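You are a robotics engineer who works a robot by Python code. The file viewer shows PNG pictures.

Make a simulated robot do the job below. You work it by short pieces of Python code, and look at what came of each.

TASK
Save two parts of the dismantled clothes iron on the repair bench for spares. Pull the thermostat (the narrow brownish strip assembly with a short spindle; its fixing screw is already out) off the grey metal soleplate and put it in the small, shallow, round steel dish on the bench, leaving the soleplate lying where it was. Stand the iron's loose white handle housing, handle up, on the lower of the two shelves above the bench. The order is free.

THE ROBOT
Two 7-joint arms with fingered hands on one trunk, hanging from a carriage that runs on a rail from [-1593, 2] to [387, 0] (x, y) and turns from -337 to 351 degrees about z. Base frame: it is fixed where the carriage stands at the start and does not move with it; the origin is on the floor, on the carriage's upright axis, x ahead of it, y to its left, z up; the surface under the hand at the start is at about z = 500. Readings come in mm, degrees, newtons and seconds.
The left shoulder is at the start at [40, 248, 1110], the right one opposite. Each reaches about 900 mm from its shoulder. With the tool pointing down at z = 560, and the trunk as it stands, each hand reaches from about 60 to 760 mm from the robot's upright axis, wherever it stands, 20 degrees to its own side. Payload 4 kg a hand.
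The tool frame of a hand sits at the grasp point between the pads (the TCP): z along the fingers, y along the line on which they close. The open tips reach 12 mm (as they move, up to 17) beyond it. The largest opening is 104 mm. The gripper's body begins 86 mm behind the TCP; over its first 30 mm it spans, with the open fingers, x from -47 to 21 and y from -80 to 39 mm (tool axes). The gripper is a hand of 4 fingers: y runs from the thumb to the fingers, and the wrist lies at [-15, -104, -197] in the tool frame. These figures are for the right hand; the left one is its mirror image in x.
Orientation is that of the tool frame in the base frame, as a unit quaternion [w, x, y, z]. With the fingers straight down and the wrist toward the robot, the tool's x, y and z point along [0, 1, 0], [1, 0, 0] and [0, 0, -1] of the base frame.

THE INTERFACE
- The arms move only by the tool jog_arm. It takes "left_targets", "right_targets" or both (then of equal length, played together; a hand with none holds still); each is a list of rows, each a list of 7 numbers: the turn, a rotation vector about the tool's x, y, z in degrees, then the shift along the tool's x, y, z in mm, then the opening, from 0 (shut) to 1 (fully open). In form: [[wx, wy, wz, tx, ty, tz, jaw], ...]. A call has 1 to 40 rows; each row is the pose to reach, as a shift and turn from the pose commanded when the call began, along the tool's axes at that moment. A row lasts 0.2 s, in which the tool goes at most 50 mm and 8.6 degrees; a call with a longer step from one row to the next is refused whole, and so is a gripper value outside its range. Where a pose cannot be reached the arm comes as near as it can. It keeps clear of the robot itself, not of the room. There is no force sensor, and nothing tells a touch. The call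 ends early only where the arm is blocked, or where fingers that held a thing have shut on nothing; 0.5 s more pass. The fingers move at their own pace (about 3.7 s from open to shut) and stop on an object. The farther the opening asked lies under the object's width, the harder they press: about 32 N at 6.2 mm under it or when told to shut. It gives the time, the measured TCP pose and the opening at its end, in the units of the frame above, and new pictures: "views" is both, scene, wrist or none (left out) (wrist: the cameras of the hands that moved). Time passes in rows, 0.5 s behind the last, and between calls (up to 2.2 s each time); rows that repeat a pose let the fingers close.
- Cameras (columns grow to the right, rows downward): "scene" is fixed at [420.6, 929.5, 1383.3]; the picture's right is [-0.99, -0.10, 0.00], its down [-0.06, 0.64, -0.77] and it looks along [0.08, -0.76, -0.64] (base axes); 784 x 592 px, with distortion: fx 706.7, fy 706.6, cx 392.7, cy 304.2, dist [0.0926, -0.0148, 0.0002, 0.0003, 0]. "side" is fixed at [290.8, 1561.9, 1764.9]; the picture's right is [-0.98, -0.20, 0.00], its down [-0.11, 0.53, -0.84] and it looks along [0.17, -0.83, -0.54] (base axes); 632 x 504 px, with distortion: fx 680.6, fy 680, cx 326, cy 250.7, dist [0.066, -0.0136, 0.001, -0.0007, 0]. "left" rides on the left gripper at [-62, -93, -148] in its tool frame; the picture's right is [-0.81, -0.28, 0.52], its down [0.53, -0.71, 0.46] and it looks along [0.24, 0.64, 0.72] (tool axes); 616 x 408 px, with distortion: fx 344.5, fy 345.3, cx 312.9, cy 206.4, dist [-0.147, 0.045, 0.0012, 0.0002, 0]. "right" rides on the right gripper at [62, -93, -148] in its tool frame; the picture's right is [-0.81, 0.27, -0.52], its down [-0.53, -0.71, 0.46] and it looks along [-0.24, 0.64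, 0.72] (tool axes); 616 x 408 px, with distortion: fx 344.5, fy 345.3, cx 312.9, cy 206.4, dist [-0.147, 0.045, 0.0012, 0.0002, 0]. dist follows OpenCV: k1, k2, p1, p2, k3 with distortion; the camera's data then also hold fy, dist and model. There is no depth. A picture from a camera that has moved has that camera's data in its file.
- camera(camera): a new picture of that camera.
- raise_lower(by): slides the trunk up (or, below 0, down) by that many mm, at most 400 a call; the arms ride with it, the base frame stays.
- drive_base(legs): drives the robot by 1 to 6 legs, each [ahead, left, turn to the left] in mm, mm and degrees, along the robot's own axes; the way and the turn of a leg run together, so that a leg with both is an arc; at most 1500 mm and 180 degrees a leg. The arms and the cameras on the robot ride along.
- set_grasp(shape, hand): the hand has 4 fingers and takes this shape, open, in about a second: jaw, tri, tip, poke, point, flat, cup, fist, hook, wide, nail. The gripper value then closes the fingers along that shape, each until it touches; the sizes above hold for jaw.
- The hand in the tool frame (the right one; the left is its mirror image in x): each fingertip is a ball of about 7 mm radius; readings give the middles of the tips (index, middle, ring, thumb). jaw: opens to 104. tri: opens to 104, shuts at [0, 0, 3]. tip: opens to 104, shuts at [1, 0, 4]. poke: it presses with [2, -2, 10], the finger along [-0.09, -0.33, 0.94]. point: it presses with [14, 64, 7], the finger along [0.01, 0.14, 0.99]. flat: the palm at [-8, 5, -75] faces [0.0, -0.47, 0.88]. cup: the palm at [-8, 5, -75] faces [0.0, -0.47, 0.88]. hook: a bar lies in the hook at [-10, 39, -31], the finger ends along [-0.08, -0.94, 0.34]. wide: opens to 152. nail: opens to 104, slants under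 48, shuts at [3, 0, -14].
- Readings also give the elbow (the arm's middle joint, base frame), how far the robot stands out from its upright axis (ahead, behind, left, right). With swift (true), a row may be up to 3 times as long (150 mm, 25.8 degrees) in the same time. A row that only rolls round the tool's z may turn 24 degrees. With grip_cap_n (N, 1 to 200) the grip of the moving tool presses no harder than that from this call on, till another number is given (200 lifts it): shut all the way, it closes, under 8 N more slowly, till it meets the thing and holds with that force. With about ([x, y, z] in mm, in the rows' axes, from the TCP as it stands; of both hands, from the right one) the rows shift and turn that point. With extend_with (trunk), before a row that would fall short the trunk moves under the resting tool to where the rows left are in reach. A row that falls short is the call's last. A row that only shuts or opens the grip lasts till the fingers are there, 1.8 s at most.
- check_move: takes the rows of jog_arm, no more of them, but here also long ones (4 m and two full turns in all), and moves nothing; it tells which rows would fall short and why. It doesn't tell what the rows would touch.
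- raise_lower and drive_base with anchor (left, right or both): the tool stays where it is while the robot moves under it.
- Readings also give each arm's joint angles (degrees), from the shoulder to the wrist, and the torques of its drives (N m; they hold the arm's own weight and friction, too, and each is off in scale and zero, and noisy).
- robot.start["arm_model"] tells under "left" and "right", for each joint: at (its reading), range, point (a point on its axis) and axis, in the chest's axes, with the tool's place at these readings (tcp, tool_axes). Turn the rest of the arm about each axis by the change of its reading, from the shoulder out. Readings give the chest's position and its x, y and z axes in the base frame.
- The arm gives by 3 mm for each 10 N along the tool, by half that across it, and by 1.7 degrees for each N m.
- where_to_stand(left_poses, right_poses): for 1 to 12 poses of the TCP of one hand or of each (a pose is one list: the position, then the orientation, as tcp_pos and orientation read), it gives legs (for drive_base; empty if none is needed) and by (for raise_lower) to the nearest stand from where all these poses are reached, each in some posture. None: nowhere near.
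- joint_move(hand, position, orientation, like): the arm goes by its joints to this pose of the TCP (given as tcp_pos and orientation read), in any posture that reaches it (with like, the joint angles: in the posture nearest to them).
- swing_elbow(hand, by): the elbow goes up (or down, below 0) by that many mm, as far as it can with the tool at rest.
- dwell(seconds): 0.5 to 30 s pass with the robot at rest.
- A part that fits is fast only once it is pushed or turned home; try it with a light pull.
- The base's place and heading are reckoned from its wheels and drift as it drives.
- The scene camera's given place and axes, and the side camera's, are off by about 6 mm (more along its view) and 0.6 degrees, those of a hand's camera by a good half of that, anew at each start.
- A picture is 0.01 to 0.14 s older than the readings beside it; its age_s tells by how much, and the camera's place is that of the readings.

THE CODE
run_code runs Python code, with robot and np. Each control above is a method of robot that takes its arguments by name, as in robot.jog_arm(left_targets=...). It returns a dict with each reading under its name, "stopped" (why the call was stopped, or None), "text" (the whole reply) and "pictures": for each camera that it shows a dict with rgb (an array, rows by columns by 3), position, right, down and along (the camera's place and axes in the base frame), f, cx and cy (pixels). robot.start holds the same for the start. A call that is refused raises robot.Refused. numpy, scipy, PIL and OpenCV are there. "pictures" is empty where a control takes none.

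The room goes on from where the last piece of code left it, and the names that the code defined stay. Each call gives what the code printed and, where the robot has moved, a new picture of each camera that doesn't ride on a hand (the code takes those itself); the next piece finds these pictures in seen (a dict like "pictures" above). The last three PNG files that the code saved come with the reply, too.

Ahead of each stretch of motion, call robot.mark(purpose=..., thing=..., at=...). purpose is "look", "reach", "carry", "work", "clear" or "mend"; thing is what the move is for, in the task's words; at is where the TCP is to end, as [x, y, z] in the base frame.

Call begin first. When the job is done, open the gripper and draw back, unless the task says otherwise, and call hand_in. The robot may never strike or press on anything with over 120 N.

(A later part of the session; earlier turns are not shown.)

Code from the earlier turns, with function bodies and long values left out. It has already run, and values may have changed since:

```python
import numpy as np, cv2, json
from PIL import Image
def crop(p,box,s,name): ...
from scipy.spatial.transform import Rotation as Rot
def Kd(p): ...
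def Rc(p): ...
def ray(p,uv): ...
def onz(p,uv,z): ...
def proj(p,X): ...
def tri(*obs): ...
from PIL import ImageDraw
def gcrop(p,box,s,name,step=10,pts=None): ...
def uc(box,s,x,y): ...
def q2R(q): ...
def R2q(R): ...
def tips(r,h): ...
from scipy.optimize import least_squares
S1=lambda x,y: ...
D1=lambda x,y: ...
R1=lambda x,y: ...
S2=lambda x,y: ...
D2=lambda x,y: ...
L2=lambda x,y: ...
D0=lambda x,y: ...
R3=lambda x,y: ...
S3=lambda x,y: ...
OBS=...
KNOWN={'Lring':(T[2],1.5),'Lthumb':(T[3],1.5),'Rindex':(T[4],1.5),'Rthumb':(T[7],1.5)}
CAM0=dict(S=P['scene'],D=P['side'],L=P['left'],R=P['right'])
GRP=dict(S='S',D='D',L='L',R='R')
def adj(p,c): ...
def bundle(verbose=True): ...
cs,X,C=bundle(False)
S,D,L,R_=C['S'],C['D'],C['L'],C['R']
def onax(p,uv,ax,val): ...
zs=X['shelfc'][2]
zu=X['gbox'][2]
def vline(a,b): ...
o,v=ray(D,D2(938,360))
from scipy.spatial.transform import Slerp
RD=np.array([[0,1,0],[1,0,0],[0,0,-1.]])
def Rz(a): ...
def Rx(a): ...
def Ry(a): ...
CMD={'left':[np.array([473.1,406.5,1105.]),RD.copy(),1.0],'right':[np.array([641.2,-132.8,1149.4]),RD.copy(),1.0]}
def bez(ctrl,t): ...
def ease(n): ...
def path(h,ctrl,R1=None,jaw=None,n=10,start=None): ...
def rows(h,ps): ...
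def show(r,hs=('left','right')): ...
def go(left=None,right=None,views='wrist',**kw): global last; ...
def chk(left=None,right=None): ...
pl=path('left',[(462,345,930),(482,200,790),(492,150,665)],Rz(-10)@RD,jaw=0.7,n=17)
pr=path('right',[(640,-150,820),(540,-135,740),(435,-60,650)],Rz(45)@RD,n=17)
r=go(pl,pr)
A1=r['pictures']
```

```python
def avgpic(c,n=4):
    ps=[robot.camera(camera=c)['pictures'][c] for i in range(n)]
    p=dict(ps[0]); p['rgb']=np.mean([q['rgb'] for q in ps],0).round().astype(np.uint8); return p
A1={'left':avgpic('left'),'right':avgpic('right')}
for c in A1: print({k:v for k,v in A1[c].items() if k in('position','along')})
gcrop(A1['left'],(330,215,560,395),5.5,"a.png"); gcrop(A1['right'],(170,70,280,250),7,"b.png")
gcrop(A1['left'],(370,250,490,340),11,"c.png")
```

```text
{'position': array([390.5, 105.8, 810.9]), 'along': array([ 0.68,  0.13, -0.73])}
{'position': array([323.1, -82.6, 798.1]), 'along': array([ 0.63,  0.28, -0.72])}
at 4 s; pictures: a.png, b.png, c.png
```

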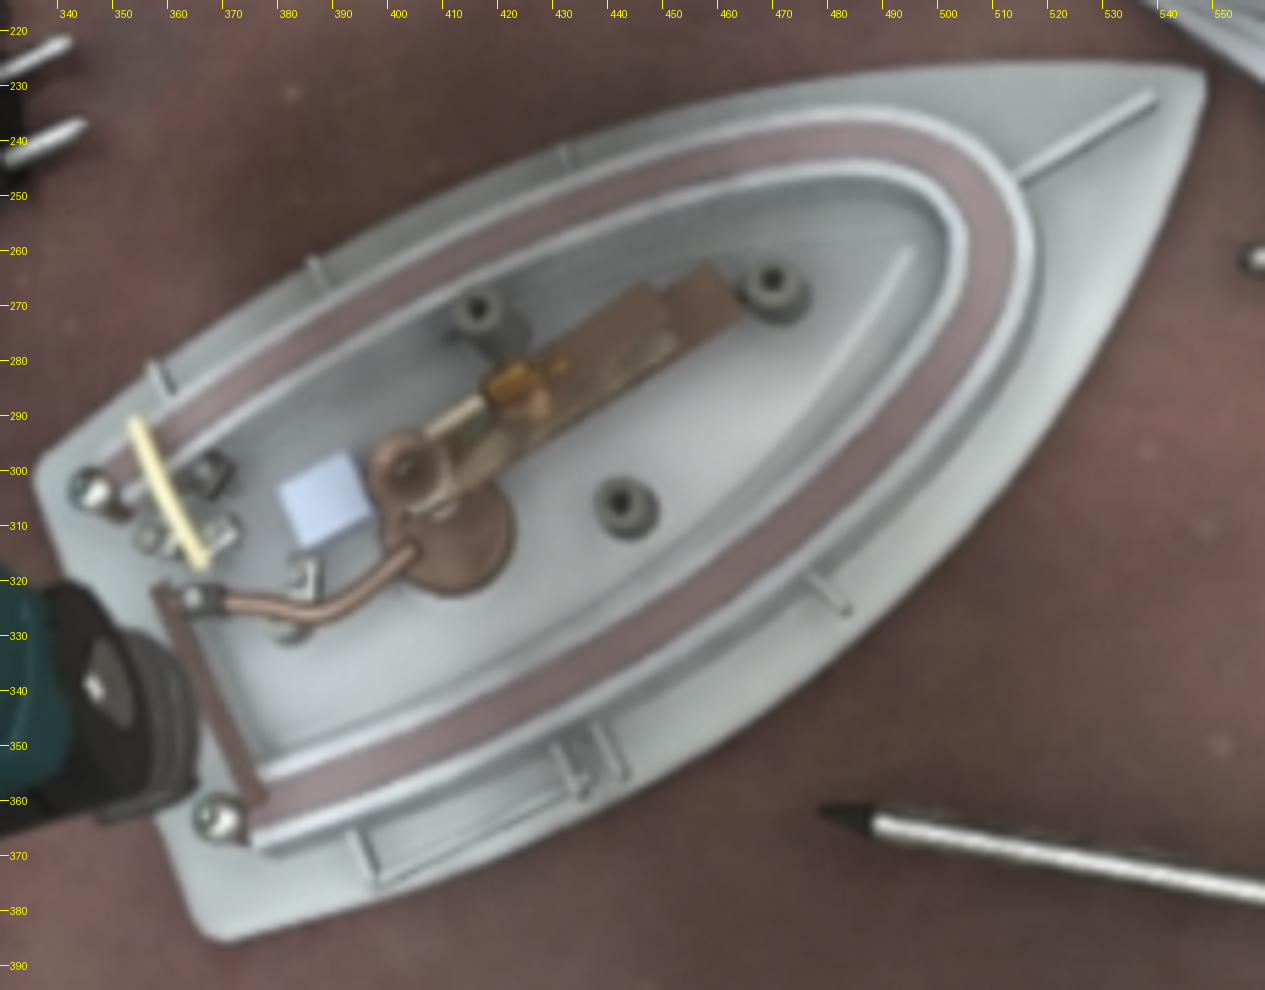

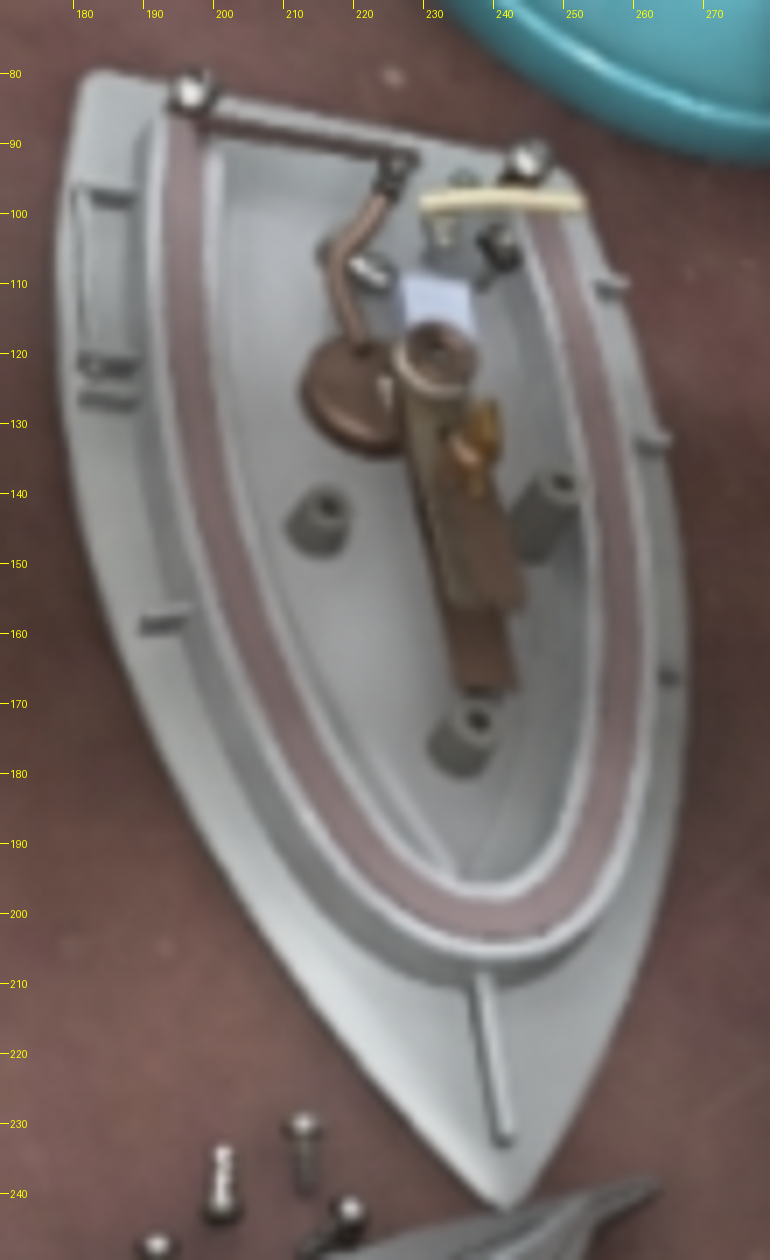

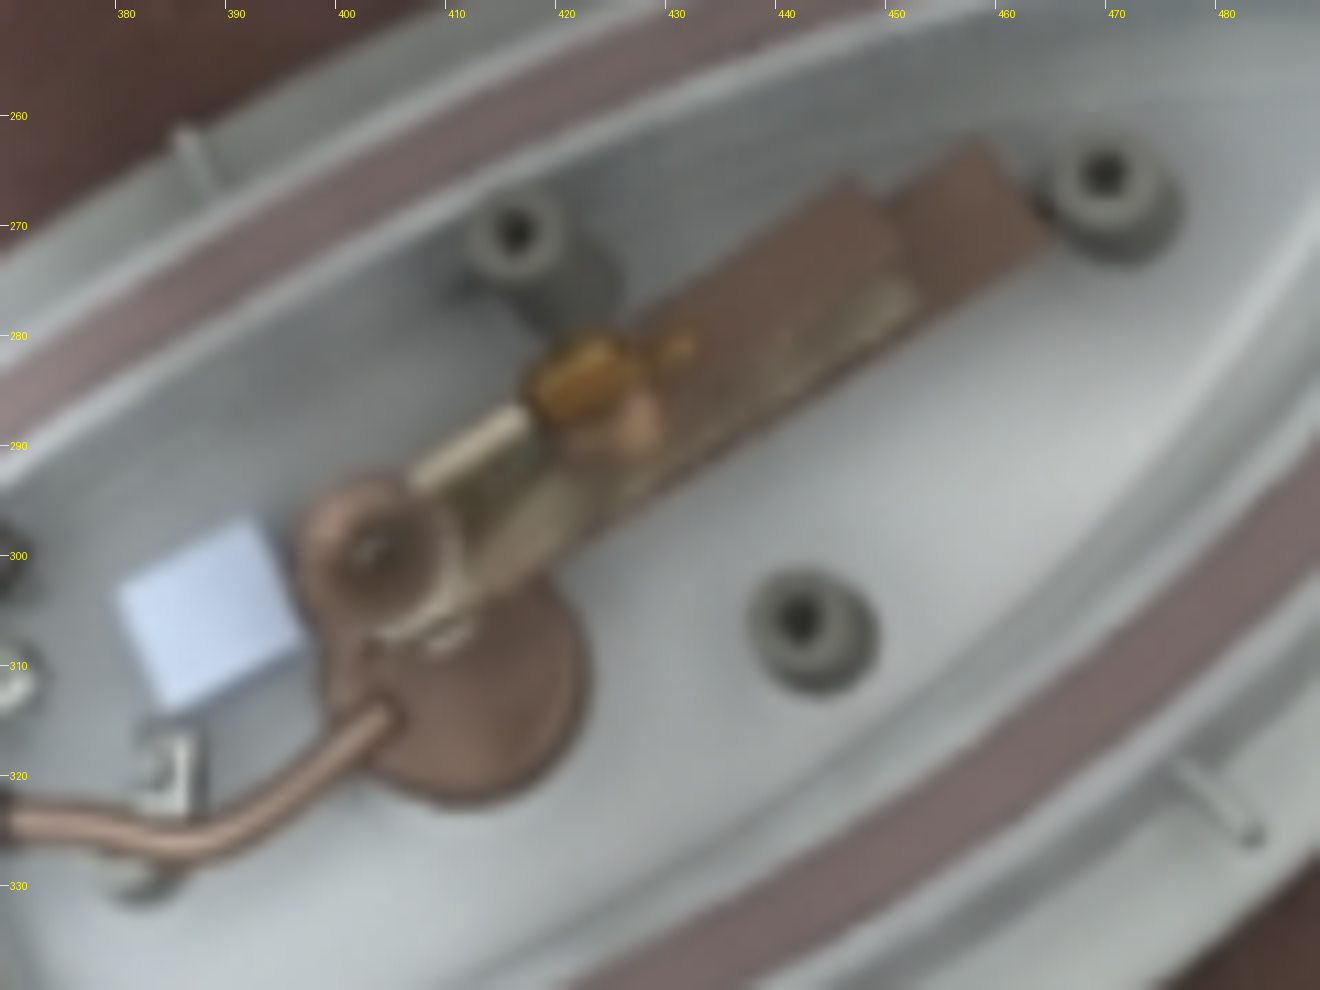

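```python
La=lambda x,y:uc((330,215),5.5,x,y); Ra=lambda x,y:uc((170,70),7,x,y); Lb=lambda x,y:uc((370,250),11,x,y); F2=lambda x,y:uc((0,0),2,x,y)
CAM0['L1']=A1['left'];CAM0['R1']=A1['right'];GRP['L1']='L';GRP['R1']='R'
def add(n,**k): OBS.setdefault(n,{}).update(k)
add('term1',L1=La(93,492),R1=Ra(526,160)); add('term2',L1=La(221,820),R1=Ra(190,92))
add('post',L1=Lb(515,232),R1=Ra(562,484)); add('post2',L1=Lb(801,620),R1=Ra(328,507)); add('post3',L1=Lb(1105,173),R1=Ra(478,721),S=(402,384.7))
add('wblock',L1=Lb(210,615),R1=Ra(437,308)); add('speck',R1=Ra(393,76))
add('ring',L1=Lb(378,555),R1=Ra(436,358),L=(595.7,280.3))
add('spindle',L1=Lb(572,378),R1=Ra(487,420),L=(608.8,273.5))
add('upc1',L1=Lb(852,175),R1=Ra(527,606)); add('upc2',L1=Lb(897,252),R1=Ra(478,606))
add('midc',L1=Lb(918,300),R1=Ra(447,605))
add('lowc1',L1=Lb(977,140),R1=Ra(520,688)); add('lowc2',L1=Lb(1052,245),R1=Ra(457,686))
add('ribend',L1=La(1153,96),R1=Ra(505,1138)); add('stip',L1=La(1204,76),R1=Ra(508,1208))
add('yel1',L1=La(134,420),R1=Ra(583,203)); add('yel2',L1=La(204,567),R1=Ra(421,203))
add('sdtip',L1=La(820,810),R1=F2(334,279),D=D0(467,490))
del OBS['sdtip']['D']
add('cap1',L1=F2(854,264)); add('cap2',L1=F2(853,307)); add('wireend',L1=F2(964,324),R1=F2(636,472))
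add('pinkblue',L1=F2(955,137)); add('dish',L1=F2(1006,231)); add('trayc',L1=F2(508,210)); add('trayc2',L1=F2(590,326),R1=F2(737,209)); add('yel',L1=F2(683,246))
add('pin1',L1=La(70,42),R1=F2(617,250)); add('pin2',L1=La(85,124),R1=F2(591,240))
add('plier',L1=F2(1181,479),R1=F2(442,511))
def bundle(verbose=True):
    names=list(OBS); G=['S','D','L','R']; H=[c for c in CAM0 if GRP[c] in 'LR']
    X0=[KNOWN[n][0] if n in KNOWN else X[n] if n in X else tri(*[(CAM0[c],uv) for c,uv in OBS[n].items()])[0] for n in names]
    sig={'S':[.6]*3+[5,5,8],'D':[.6]*3+[5,5,8],'L':[.3]*3+[2,2,3],'R':[.3]*3+[2,2,3]}
    n0=24+6*len(H)
    def cams(x):
        cs={g:x[6*i:6*i+6] for i,g in enumerate(G)}
        return cs,{c:adj(CAM0[c],cs[GRP[c]]+(x[24+6*H.index(c):30+6*H.index(c)] if c in H else 0)) for c in CAM0}
    IDX={c:[i for i,n in enumerate(names) if c in OBS[n]] for c in CAM0}
    UV={c:np.array([OBS[names[i]][c] for i in IDX[c]]) for c in CAM0}
    def f(x):
        cs,C=cams(x); Xx=x[n0:].reshape(-1,3)
        r=[cs[g]/sig[g] for g in G]+[(x[24:n0].reshape(-1,6)/[.12,.12,.12,.7,.7,.7]).ravel()]
        for c in CAM0:
            if IDX[c]: r.append(((proj(C[c],Xx[IDX[c]])-UV[c])/0.5).ravel())
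        for i,n in enumerate(names):
            if n in KNOWN: r.append((Xx[i]-KNOWN[n][0])/KNOWN[n][1])
        return np.concatenate(r)
    s=least_squares(f,np.r_[np.zeros(n0),np.ravel(X0)],loss='soft_l1',f_scale=2,x_scale='jac',max_nfev=40)
    cs,C=cams(s.x); Xn=dict(zip(names,s.x[n0:].reshape(-1,3)))
    for g in G: print(g,cs[g])
    if verbose:
        for n in names: print(n,Xn[n],{c:round(float(np.linalg.norm(proj(C[c],Xn[n])[0]-uv)),1) for c,uv in OBS[n].items()})
    return cs,Xn,C
cs,X,C=bundle()
```

```text
S [ 0.66 -0.25 -0.18  0.79 -7.35 -8.31]
D [-0.31  0.38 -0.06  2.72 -2.66 -0.27]
L [-0.04  0.03  0.21 -1.32 -0.18 -5.03]
R [ 0.    0.19 -0.21  0.49  2.64  1.41]
speck [530.13 221.72 499.88] {'S': 0.2, 'L': 0.1, 'D': 0.2, 'R1': 0.1}
solec [557.16 198.93 502.47] {'S': 0.3, 'L': 0.1, 'D': 0.4}
term1 [539.25 187.44 516.23] {'S': 0.2, 'L': 0.1, 'L1': 0.1, 'R1': 0.1}
term2 [480.27 197.65 515.31] {'S': 0.1, 'L': 0.3, 'L1': 0.1, 'R1': 0.1}
wblock [512.48 154.44 514.45] {'S': 0.1, 'L': 0.2, 'L1': 0.0, 'R1': 0.1}
post [519.3  114.53 520.45] {'S': 0.3, 'L': 0.3, 'L1': 0.2, 'R1': 0.2}
hfootL [396.14 378.06 511.33] {'S': 0.8, 'L': 0.6, 'D': 0.3}
hribL [371.71 249.65 556.95] {'S': 0.2, 'L': 0.1, 'D': 0.4}
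hribR [342.95 250.07 559.08] {'S': 0.1, 'L': 0.3, 'D': 0.5}
hrearL [380.6  345.26 544.7 ] {'S': 0.1, 'L': 0.2, 'D': 0.8}
hrearR [335.5  350.01 552.25] {'S': 0.2, 'D': 0.3}
hhole [357.58 205.23 541.52] {'S': 0.1, 'D': 0.2}
hfootR [320.63 378.1  510.82] {'S': 0.2, 'D': 0.3}
tcorner [298.37 301.74 502.58] {'S': 0.1, 'D': 0.2}
cap1 [648.04   3.59 503.98] {'S': 0.1, 'D': 0.1, 'R': 0.2, 'L': 0.2, 'L1': 0.2}
cap2 [625.07  23.8  504.04] {'S': 0.2, 'D': 0.0, 'R': 0.1, 'L': 0.1, 'L1': 0.2}
wireend [571.6   -6.35 502.35] {'S': 0.6, 'D': 0.2, 'R': 0.6, 'L1': 0.3, 'R1': 0.4}
stick [ 767.72 -101.17  591.3 ] {'S': 0.1, 'R': 0.5, 'L': 0.3}
stick2 [ 774.1  -184.12  583.99] {'S': 0.2, 'R': 0.2, 'D': 0.2}
pinkblue [667.99 -95.33 507.55] {'S': 0.5, 'R': 0.3, 'D': 0.2, 'L1': 0.4}
pinkc [ 613.93 -185.52  510.62] {'S': 0.4, 'R': 0.2, 'D': 0.5}
tape [ 710.25 -275.2   554.91] {'S': 0.1, 'R': 0.0, 'D': 0.1}
nozzle [ 668.26 -260.29  601.79] {'S': 0.1, 'R': 0.2, 'D': 0.2}
yel [704.29  70.66 551.18] {'S': 0.3, 'R': 0.2, 'L': 0.3, 'D': 0.7, 'L1': 0.3}
trayc [835.79 139.3  574.2 ] {'S': 0.2, 'R': 0.2, 'L': 0.5, 'D': 0.2, 'L1': 0.6}
trayc2 [692.45 141.08 565.22] {'S': 3.9, 'R': 0.6, 'L': 1.8, 'L1': 1.3, 'R1': 0.3}
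trayc3 [839.37 373.85 574.65] {'S': 0.1, 'L': 0.3, 'D': 0.2}
trayc4 [695.8  374.71 571.72] {'S': 0.2, 'L': 0.8, 'D': 0.8}
redplug [738.33 322.36 606.78] {'S': 0.3, 'L': 0.1, 'D': 0.4}
shelfc [800.17 406.5  817.68] {'S': 0.2, 'L': 0.7, 'D': 0.5}
sock [824.66 406.18 890.2 ] {'S': 0.1, 'L': 0.1}
sockc [826.11 373.81 849.34] {'S': 0.2, 'L': 0.4}
clip1 [ 646.59  401.62 1002.66] {'S': 0.3, 'L': 0.3, 'D': 0.4}
clip2 [ 646.45  401.47 1153.19] {'S': 0.2, 'L': 0.1, 'D': 0.3}
mixhole [ 812.01 -261.62  567.37] {'S': 0.1, 'D': 0.2}
blk [891.99  51.05 596.24] {'S': 0.1, 'L': 0.2, 'R': 0.2, 'D': 0.3}
dpan2 [1098.91  -79.63  867.17] {'S': 0.1, 'R': 0.1}
dpan3 [ 856.34 -283.55  821.3 ] {'S': 0.1, 'R': 0.1}
dph [978.32  36.64 876.55] {'S': 0.7, 'R': 0.4, 'D': 1.4}
dish [586.35 -51.86 520.01] {'S': 0.6, 'R': 0.7, 'D': 1.1, 'L1': 0.7}
gbox [ 846.95 -139.   1161.31] {'D': 0.3, 'R': 0.1}
Lring [ 535.31  434.73 1105.24] {'S': 0.3, 'D': 0.4}
Lthumb [ 413.26  406.95 1102.72] {'S': 0.5, 'D': 1.2}
Rindex [ 699.71 -126.78 1147.03] {'D': 0.1}
Rthumb [ 581.91 -132.89 1147.83] {'D': 0.3}
post2 [482.91 116.79 511.52] {'L1': 0.0, 'R1': 0.0}
post3 [494.52  76.25 513.28] {'L1': 0.2, 'R1': 0.1, 'S': 0.3}
ring [505.17 139.5  519.97] {'L1': 0.2, 'R1': 0.1, 'L': 0.3}
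spindle [502.05 118.05 531.82] {'L1': 0.1, 'R1': 0.2, 'L': 0.0}
upc1 [504.7   91.34 520.96] {'L1': 0.0, 'R1': 0.0}
upc2 [497.96  92.74 519.27] {'L1': 0.3, 'R1': 0.3}
midc [494.22  94.03 517.82] {'L1': 0.5, 'R1': 0.7}
lowc1 [503.45  81.67 513.15] {'L1': 0.1, 'R1': 0.1}
lowc2 [493.16  82.91 512.82] {'L1': 0.1, 'R1': 0.2}
ribend [480.25  13.35 506.32] {'L1': 0.2, 'R1': 0.2}
stip [478.82   4.48 502.48] {'L1': 0.1, 'R1': 0.1}
yel1 [542.58 172.78 522.01] {'L1': 0.3, 'R1': 0.4}
yel2 [516.98 178.25 513.39] {'L1': 0.2, 'R1': 0.2}
sdtip [430.76 122.01 510.85] {'L1': 0.1, 'R1': 0.1}
pin1 [623.07 144.28 511.17] {'L1': 0.1, 'R1': 0.1}
pin2 [604.48 151.47 511.66] {'L1': 0.1, 'R1': 0.2}
plier [448.64  -6.48 512.77] {'L1': 0.1, 'R1': 0.1}
at 4 s; pictures: none, as the robot has not moved
```

```python
def ortho(p,x0,x1,y0,y1,z,s=8,pts=None,step=10):
    # picture right = -y, picture up = +x
    ys=np.arange(y1,y0,-1/s); xs=np.arange(x1,x0,-1/s)
    YY,XX=np.meshgrid(ys,xs); uv=proj(p,np.c_[XX.ravel(),YY.ravel(),np.full(XX.size,z)]).astype(np.float32).reshape(*XX.shape,2)
    im=Image.fromarray(cv2.remap(p['rgb'],uv[...,0],uv[...,1],cv2.INTER_CUBIC)); d=ImageDraw.Draw(im)
    for y in range(int(y0//step+1)*step,int(y1),step): d.line([((y1-y)*s,0),((y1-y)*s,8)],fill='yellow'); d.text(((y1-y)*s+2,8),str(y),fill='yellow')
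    for x in range(int(x0//step+1)*step,int(x1),step): d.line([(0,(x1-x)*s),(8,(x1-x)*s)],fill='yellow'); d.text((10,(x1-x)*s-5),str(x),fill='yellow')
    for q in (pts if pts is not None else []):
        r=(q[2] if len(q)>2 else .4)*s; cx,cy=(y1-q[1])*s,(x1-q[0])*s; d.ellipse([cx-r,cy-r,cx+r,cy+r],outline=(0,255,0))
    return im
def vst(ims,name):
    W=max(i.width for i in ims); o=Image.new('RGB',(W,sum(i.height for i in ims))); y=0
    for i in ims: o.paste(i,(0,y)); y+=i.height
    o.save(name)
vst([ortho(C[c],470,535,60,170,518,10) for c in('L1','R1')],'a.png')
def enh(p,g=1.8,lo=20):
    q=dict(p); q['rgb']=np.clip((p['rgb'].astype(float)-lo)*g,0,255).astype(np.uint8); return q
gcrop(enh(A1['right']),(205,100,260,185),14,'b.png')
gcrop(A1['right'],(0,0,140,110),8,'c.png')
```

```text
at 4 s; pictures: a.png, b.png, c.png
```

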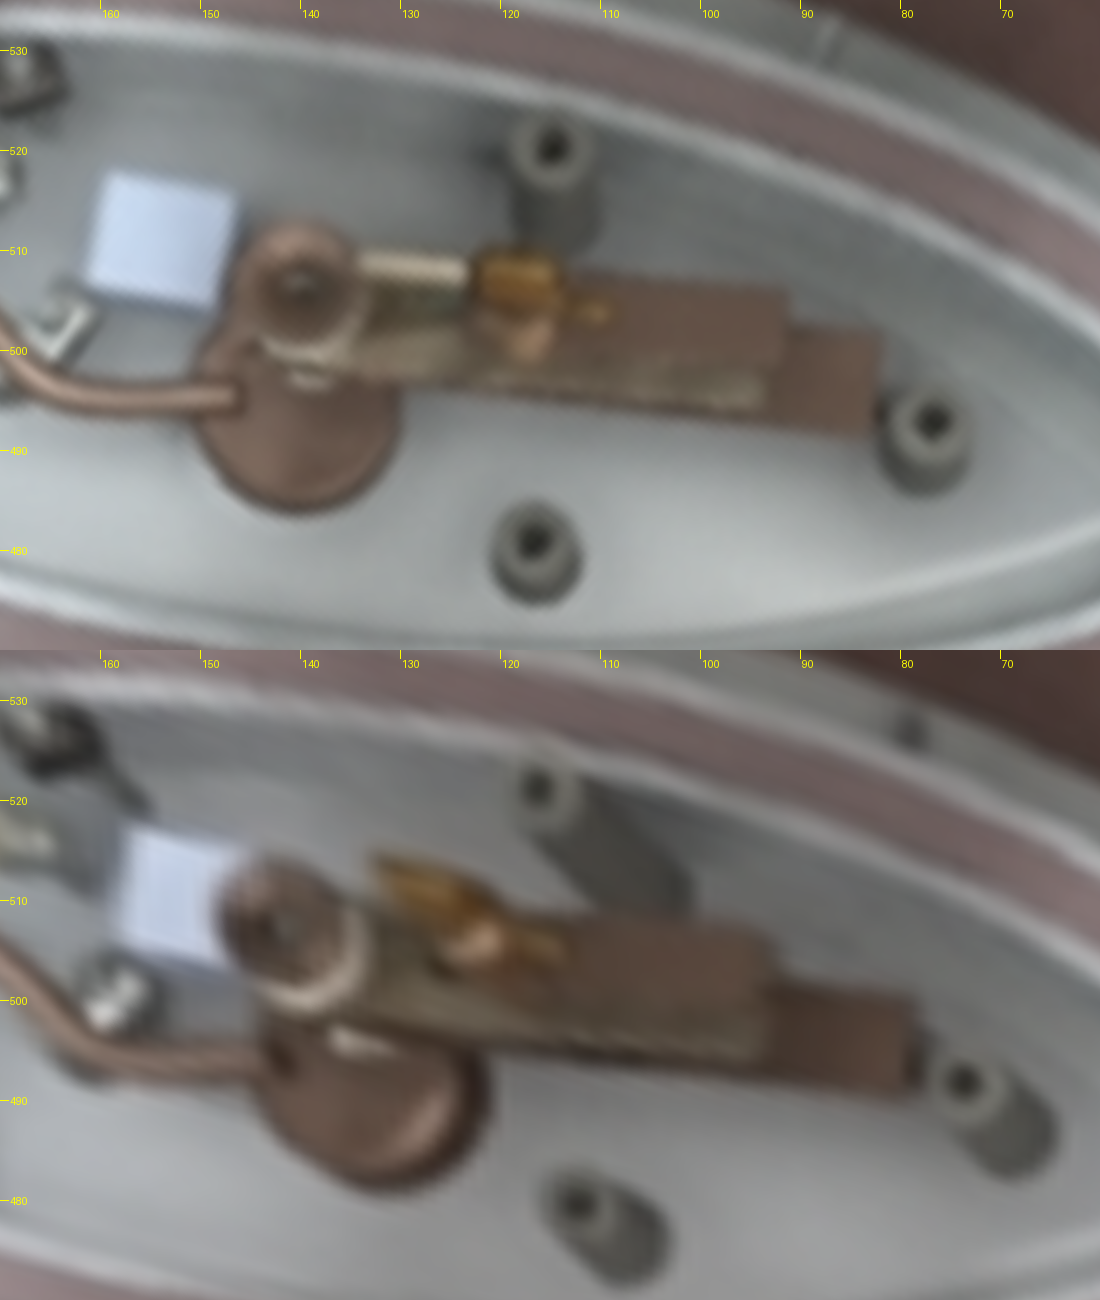

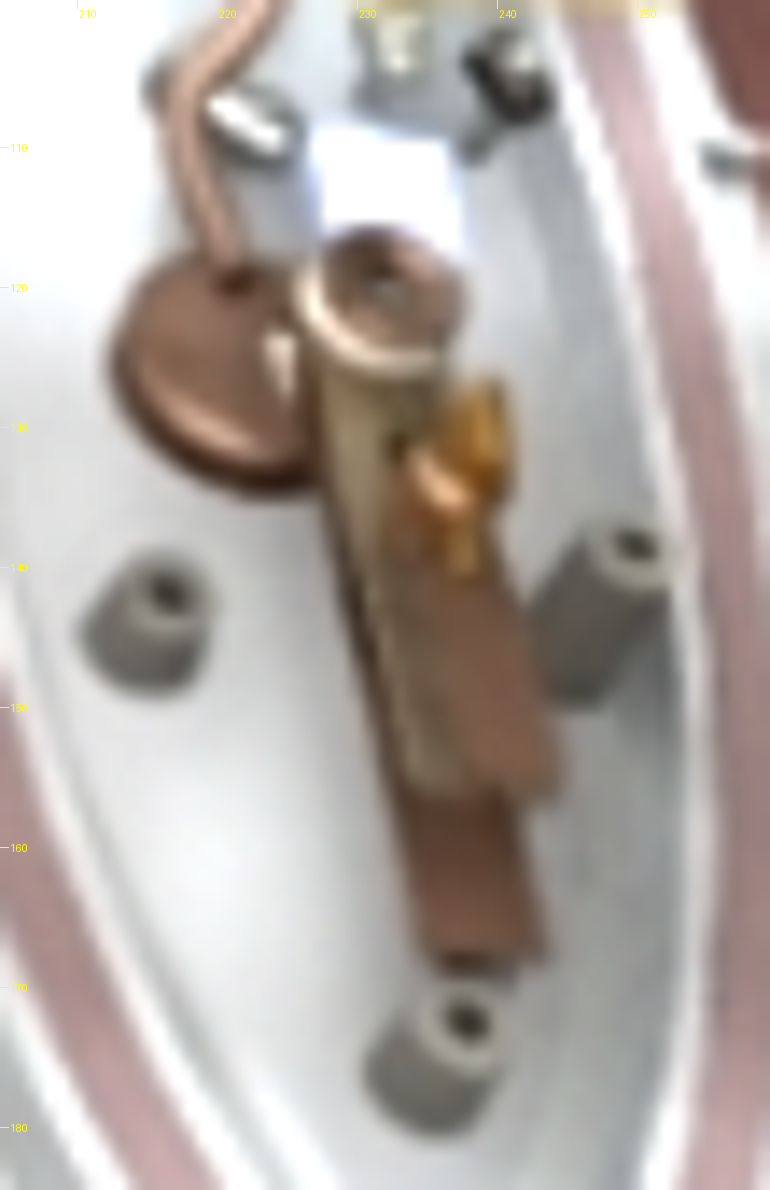

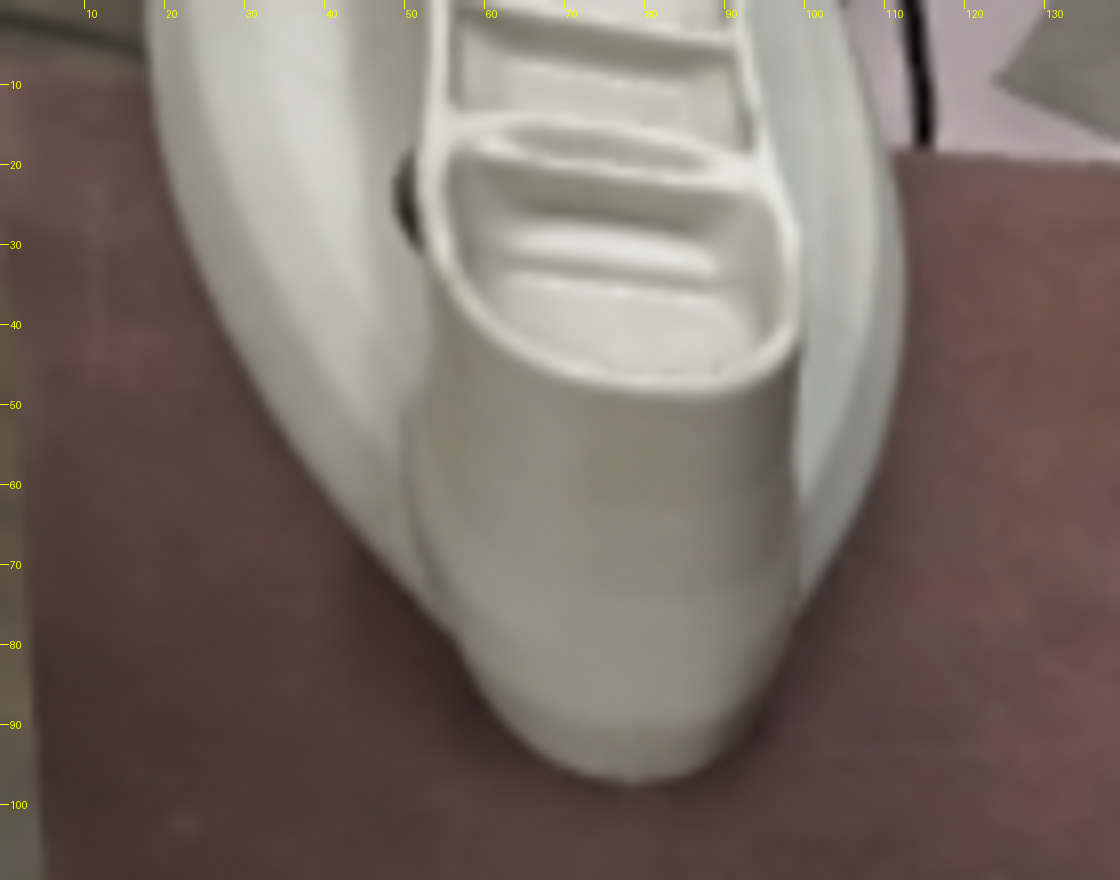

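```python
robot.mark(purpose="reach",thing="thermostat",at=[504,131,520])
r=robot.set_grasp(shape="tip",hand="left"); CMD['left'][2]=1.0
robot.mark(purpose="reach",thing="soleplate",at=[455,5,512])
r=robot.set_grasp(shape="point",hand="right"); show(r); last=r
a=robot.camera(camera='left')['pictures']['left'];b=robot.camera(camera='right')['pictures']['right']
gcrop(adj(a,cs['L']),(0,0,616,408),2,"a.png",step=50,pts=np.vstack([tips(r,'left'),tips(r,'right')])); gcrop(adj(b,cs['R']),(0,0,616,408),2,"b.png",step=50,pts=np.vstack([tips(r,'left'),tips(r,'right')]))
```

```text
stopped None clock 6.3 base [-0.3, -0.6, 0.1] chest [-0.5, 1.2, 1110.1]
left [492.1, 150.8, 664.1] [-0.002, 0.766, 0.643, 0.0] open 96.5 cmd [492. 150. 665.] elbow [141.3, 431.8, 858.3]
   q [17.2, 37.8, -44.8, 110.6, 14.9, -65.8, 42.0] tau [13.95, 5.5, 3.47, 4.12, -0.38, 0.59, -0.03]
   tips [[-0.3, 57.3, 3.4], [9.1, -3.6, -47.8], [24.6, -7.4, -54.6], [0.4, -59.5, 0.9]]
right [432.3, -60.7, 651.5] [0.002, 0.383, 0.924, 0.001] open 96.1 cmd [435. -60. 650.] elbow [230.6, -452.4, 948.9]
   q [49.5, 44.8, -87.7, 111.3, -148.8, 44.5, -143.5] tau [8.0, 3.7, 5.38, 4.72, -0.45, -0.52, -0.21]
   tips [[13.2, 61.3, 1.4], [-10.1, -7.0, -55.1], [-25.0, -9.4, -59.0], [20.1, 33.3, -28.7]]
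at 6 s; pictures: scene, side, a.png, b.png
```

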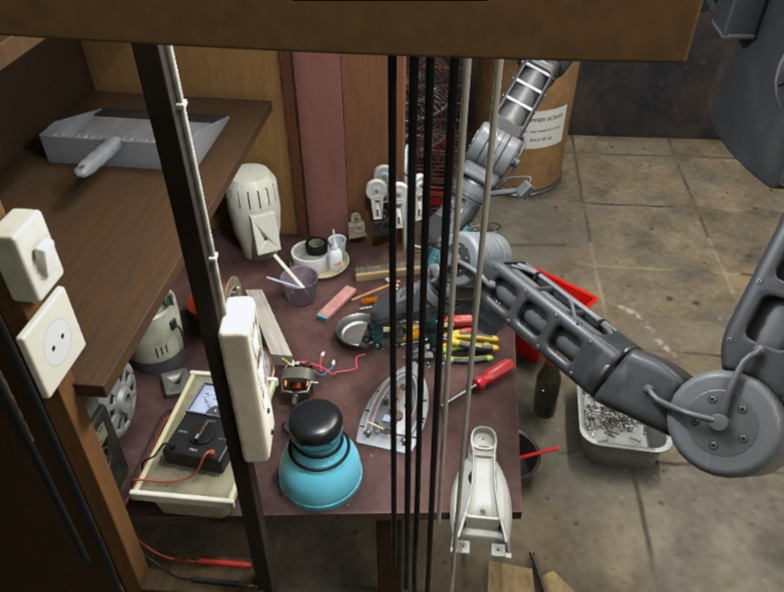

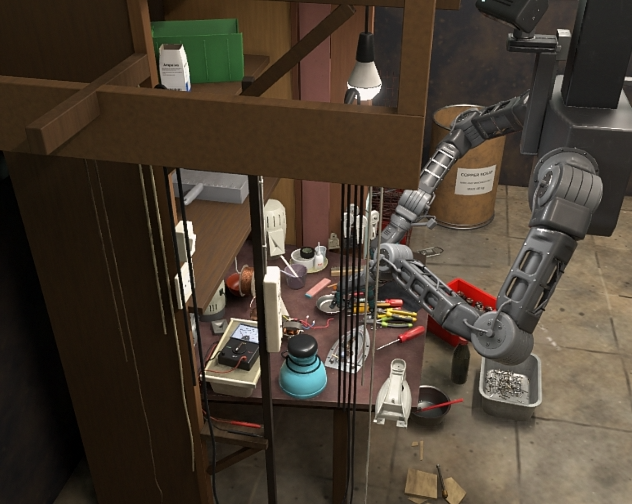

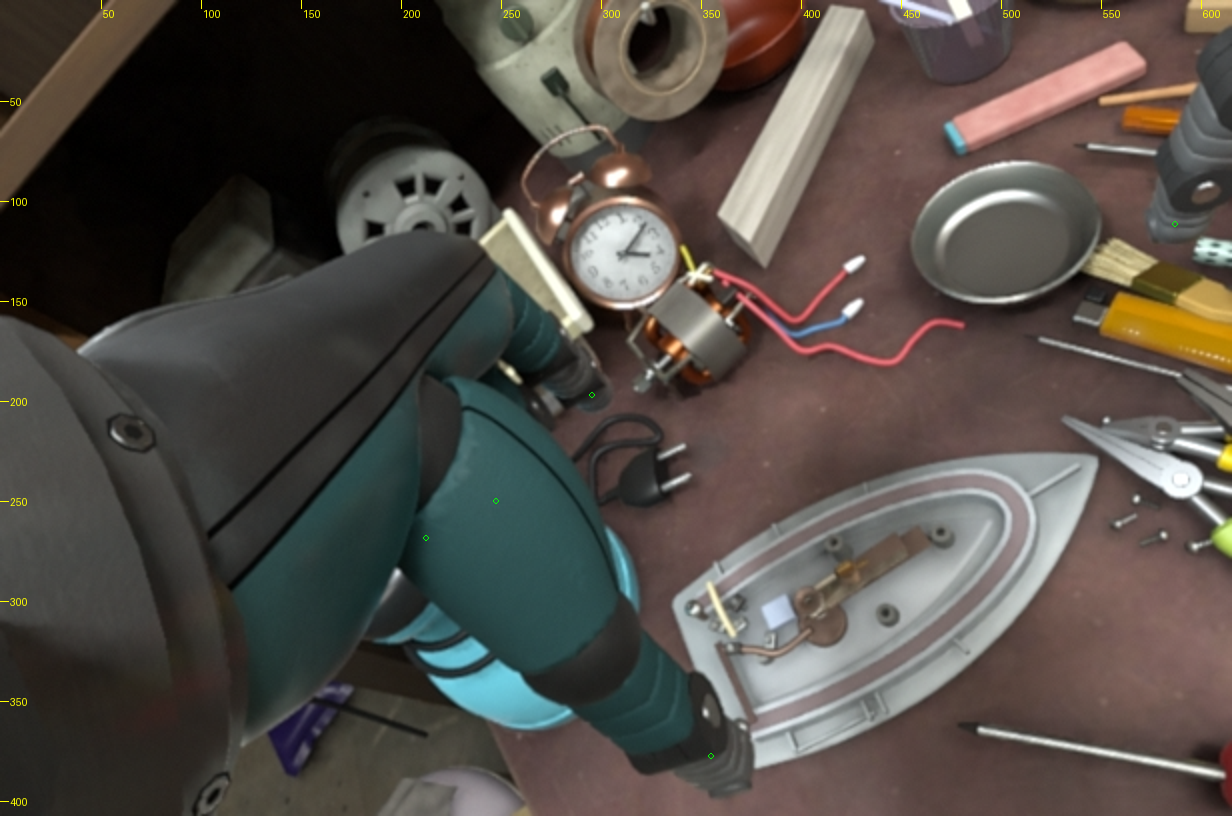

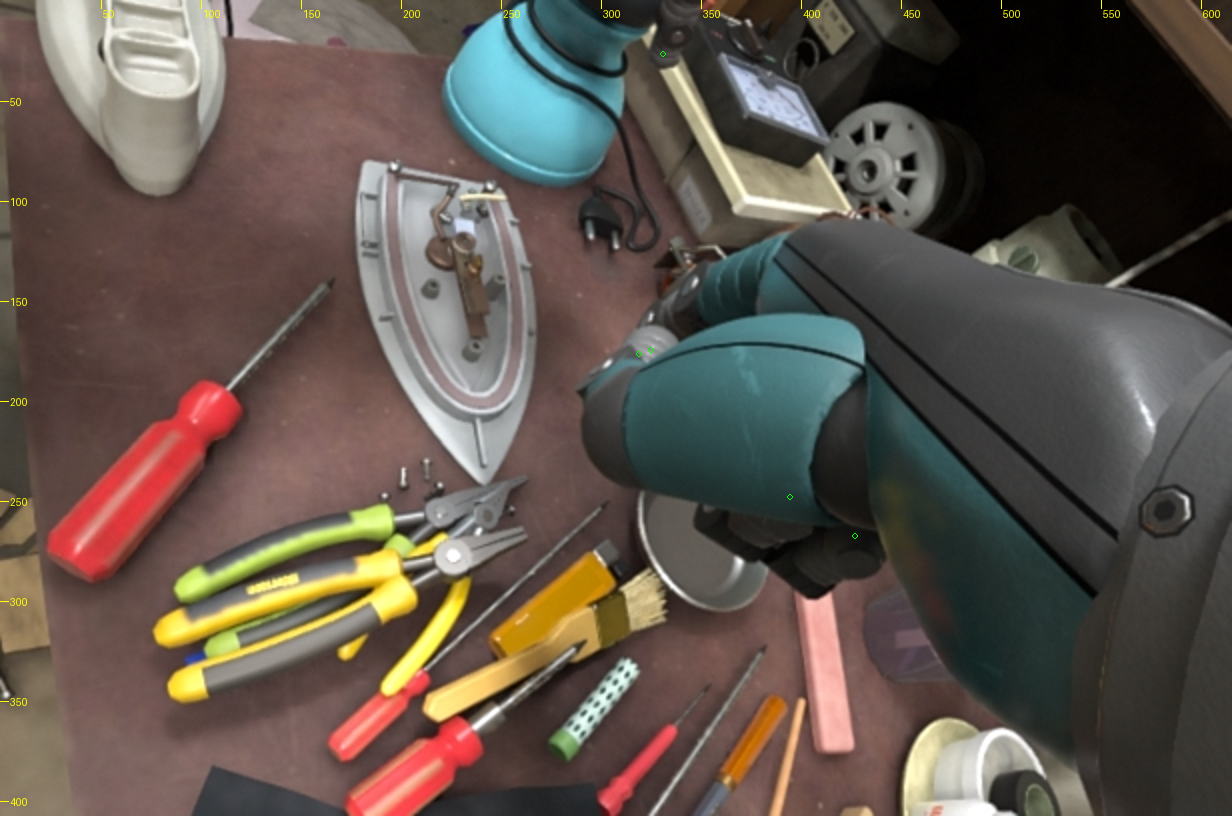

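```python
CMD['right'][0]=np.array([433.5,-60.4,650.8])
RR=Rz(45)@RD@Rx(10); ftip=np.array([13.2,61.3,1.4])
RL=Rz(-7.5)@RD
pR=np.array([491.5,58.5,530])-RR@ftip
pr=path('right',[pR+[0,-8,60],pR],RR,n=13)
pl=path('left',[(503,133,610),(504.2,131,552)],RL,jaw=0.25,n=13)
robot.mark(purpose="reach",thing="thermostat and soleplate",at=[504.2,131,552])
r=go(pl,pr,views='none')
A2={'left':avgpic('left'),'right':avgpic('right')}
TT=np.vstack([tips(r,'left')[[0,3]],tips(r,'right')[[0]]]); print(TT)
gcrop(adj(A2['left'],cs['L']),(270,130,616,408),3.5,"a.png",step=20,pts=np.vstack([TT]+[X[n] for n in('post','post2','post3','ring','spindle')]))
gcrop(adj(A2['right'],cs['R']),(100,0,400,260),4,"b.png",step=20,pts=np.vstack([TT]+[X[n] for n in('post','post2','post3','ring','spindle')]))
```

```text
stopped None clock 9.5 base [-0.3, -0.6, 0.1] chest [-0.5, 1.3, 1110.3]
left [504.9, 130.9, 549.7] [0.002, 0.752, 0.66, -0.001] open 27.3 cmd [504.2 131.  552. ] elbow [140.2, 382.7, 827.7]
   q [15.9, 28.0, -49.0, 90.0, 4.7, -51.9, 46.0] tau [13.34, 1.59, 2.84, 4.25, -0.4, 0.63, 0.06]
   tips [[-1.3, 15.9, 2.8], [9.5, -3.5, -47.7], [24.4, -6.8, -56.0], [0.0, -16.9, 1.8]]
right [459.1, 7.7, 542.7] [-0.031, 0.38, 0.921, -0.079] open 0.0 cmd [458.32   6.65 542.02] elbow [276.2, -337.4, 904.0]
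   q [48.7, 21.2, -92.5, 80.3, -141.8, 43.8, -149.3] tau [9.07, -0.02, 4.93, 4.88, -0.42, -0.38, -0.14]
   tips [[14.0, 63.0, 0.2], [-9.8, -7.8, -58.0], [-24.8, -10.2, -63.6], [18.4, 30.5, -26.6]]
[[520.5  127.54 546.93]
 [488.14 133.09 547.87]
 [492.94  61.56 531.81]]
at 10 s; pictures: scene, side, a.png, b.png
```

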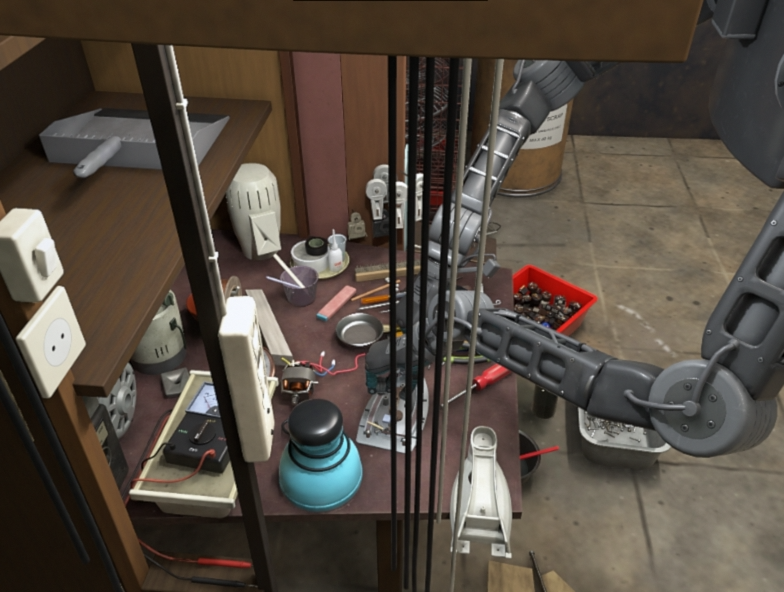

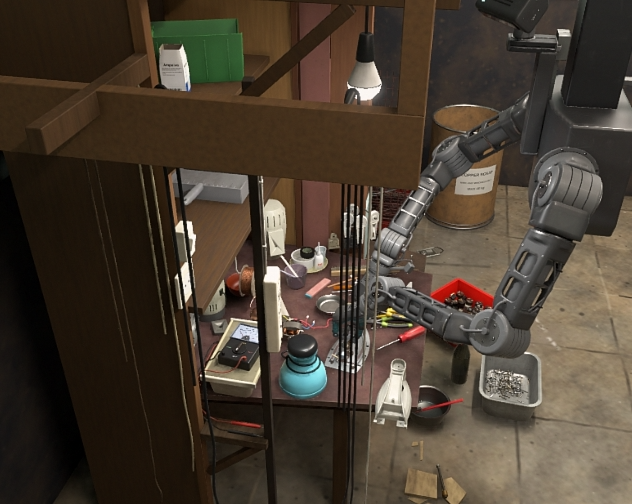

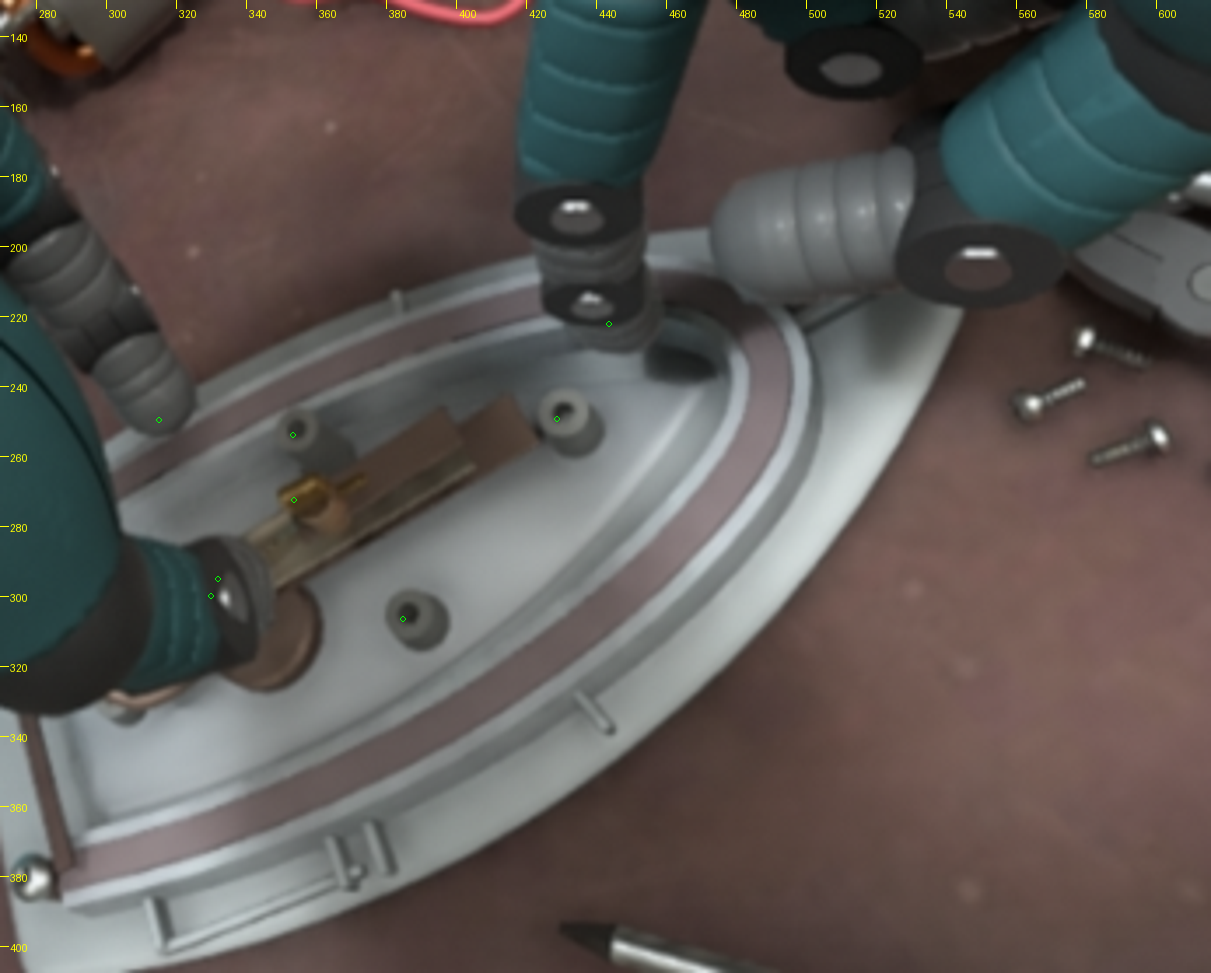

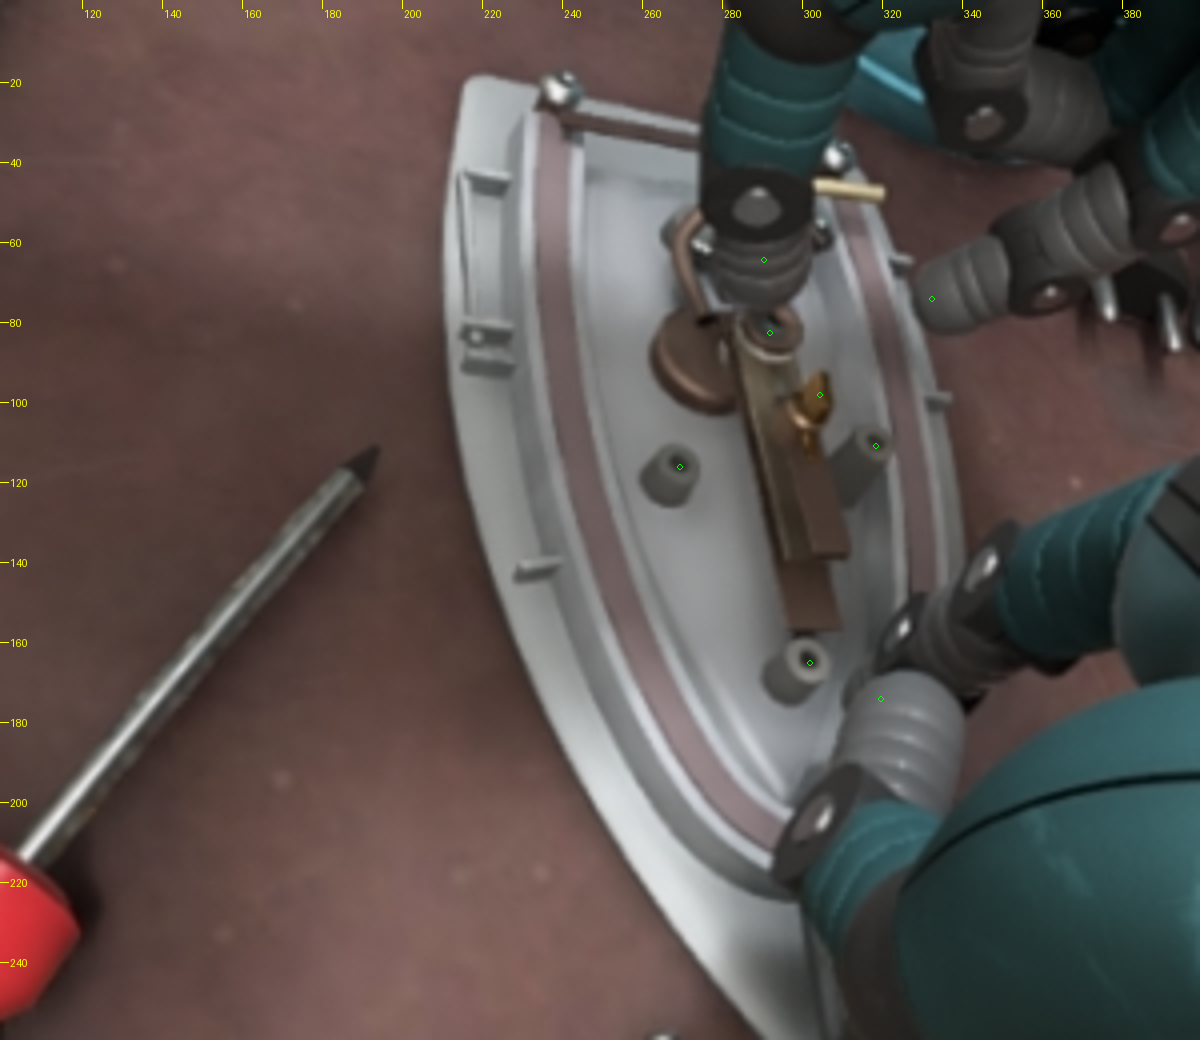

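```python
Lc=lambda x,y:uc((270,130),3.5,x,y); Rcc=lambda x,y:uc((100,0),4,x,y)
CAM0['L2']=A2['left'];CAM0['R2']=A2['right'];GRP['L2']='L';GRP['R2']='R'
add('post',L2=Lc(297,428),R2=Rcc(873,443)); add('post2',L2=Lc(408,613),R2=Rcc(678,464)); add('post3',L2=Lc(563,411),R2=Rcc(808,660))
add('term2',L2=Lc(34,879),R2=Rcc(561,90)); add('term1',R2=Rcc(837,154))
add('upc1',L2=Lc(443,405),R2=Rcc(850,556)); add('upc2',L2=Lc(463,440),R2=Rcc(812,555)); add('midc',L2=Lc(476,467),R2=Rcc(785,557))
add('lowc1',L2=Lc(510,393),R2=Rcc(842,629)); add('lowc2',L2=Lc(541,441),R2=Rcc(789,629))
add('sdtip',L2=Lc(560,928),R2=Rcc(378,446)); add('ring',R2=Rcc(769,330))
add('sptop1',L2=Lc(279,496),R2=Rcc(826,371)); add('sptop2',L2=Lc(318,477),R2=Rcc(831,400))
del OBS['trayc2']
cs,X,C=bundle(False)
for n in ['speck','post','post2','post3','term2','upc1','upc2','midc','lowc1','lowc2','ring','sptop1','sptop2','dish']: print(n,X[n],{c:round(float(np.linalg.norm(proj(C[c],X[n])[0]-uv)),1) for c,uv in OBS[n].items()})
for c in('L2','R2'): print(c,C[c]['position']-adj(CAM0[c],cs[GRP[c]])['position'])
print('Lindex',tri((C['L2'],Lc(158,400)),(C['R2'],Rcc(948,297))))
print('Lthumb knuckle',tri((C['L2'],Lc(232,604)),(C['R2'],Rcc(757,206))))
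print('Rindex knuckle',tri((C['L2'],Lc(592,305)),(C['R2'],Rcc(903,633))),tri((C['L2'],Lc(578,216)),(C['R2'],Rcc(984,572))))
gcrop(enh(A2['left'],1.6),(300,225,450,335),8,"a.png"); gcrop(enh(A2['right'],1.6),(250,40,370,180),8,"b.png")
```

```text
S [ 0.73 -0.21 -0.2   0.46 -7.05 -6.35]
D [-0.25  0.43 -0.09  2.04 -1.56  2.97]
L [-0.02  0.16  0.15 -1.63  0.24 -4.35]
R [-0.05  0.14 -0.31  0.98  2.8   1.58]
speck [529.51 220.56 500.71] {'S': 0.2, 'L': 0.2, 'D': 0.2, 'R1': 0.0}
post [518.59 113.74 521.16] {'S': 0.4, 'L': 0.4, 'L1': 0.1, 'R1': 0.2, 'L2': 0.2, 'R2': 0.6}
post2 [482.59 116.05 512.06] {'L1': 0.2, 'R1': 0.1, 'L2': 0.2, 'R2': 0.2}
post3 [494.02  75.6  514.21] {'L1': 0.3, 'R1': 0.0, 'S': 0.2, 'L2': 0.2, 'R2': 0.2}
term2 [479.86 196.45 516.43] {'S': 0.2, 'L': 0.4, 'L1': 0.3, 'R1': 0.1, 'L2': 0.1, 'R2': 0.4}
upc1 [504.16  90.69 521.93] {'L1': 0.2, 'R1': 0.1, 'L2': 0.3, 'R2': 0.3}
upc2 [497.21  91.75 520.98] {'L1': 0.2, 'R1': 0.5, 'L2': 0.6, 'R2': 0.4}
midc [493.17  92.81 519.09] {'L1': 1.0, 'R1': 0.6, 'L2': 0.5, 'R2': 0.4}
lowc1 [502.85  80.73 514.03] {'L1': 0.2, 'R1': 0.2, 'L2': 0.2, 'R2': 0.2}
lowc2 [492.43  81.79 513.93] {'L1': 0.5, 'R1': 0.3, 'L2': 0.4, 'R2': 0.1}
ring [504.61 138.54 520.64] {'L1': 0.2, 'R1': 0.1, 'L': 0.3, 'R2': 0.1}
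sptop1 [502.32 119.92 534.54] {'L2': 0.4, 'R2': 0.5}
sptop2 [499.35 112.44 536.98] {'L2': 0.3, 'R2': 0.4}
dish [585.43 -52.25 521.27] {'S': 0.6, 'R': 0.7, 'D': 1.1, 'L1': 0.7}
L2 [ 0.05  0.52 -0.48]
R2 [ 0.05 -0.33 -0.06]
Lindex (array([522.7, 126.3, 547.8]), [0.3, 0.3])
Lthumb knuckle (array([474.6, 125.1, 567.4]), [0.3, 0.3])
Rindex knuckle (array([487.9,  64.6, 548.9]), [0.4, 0.4]) (array([484.7,  61.7, 573.9]), [0.1, 0.1])
at 10 s; pictures: a.png, b.png
```

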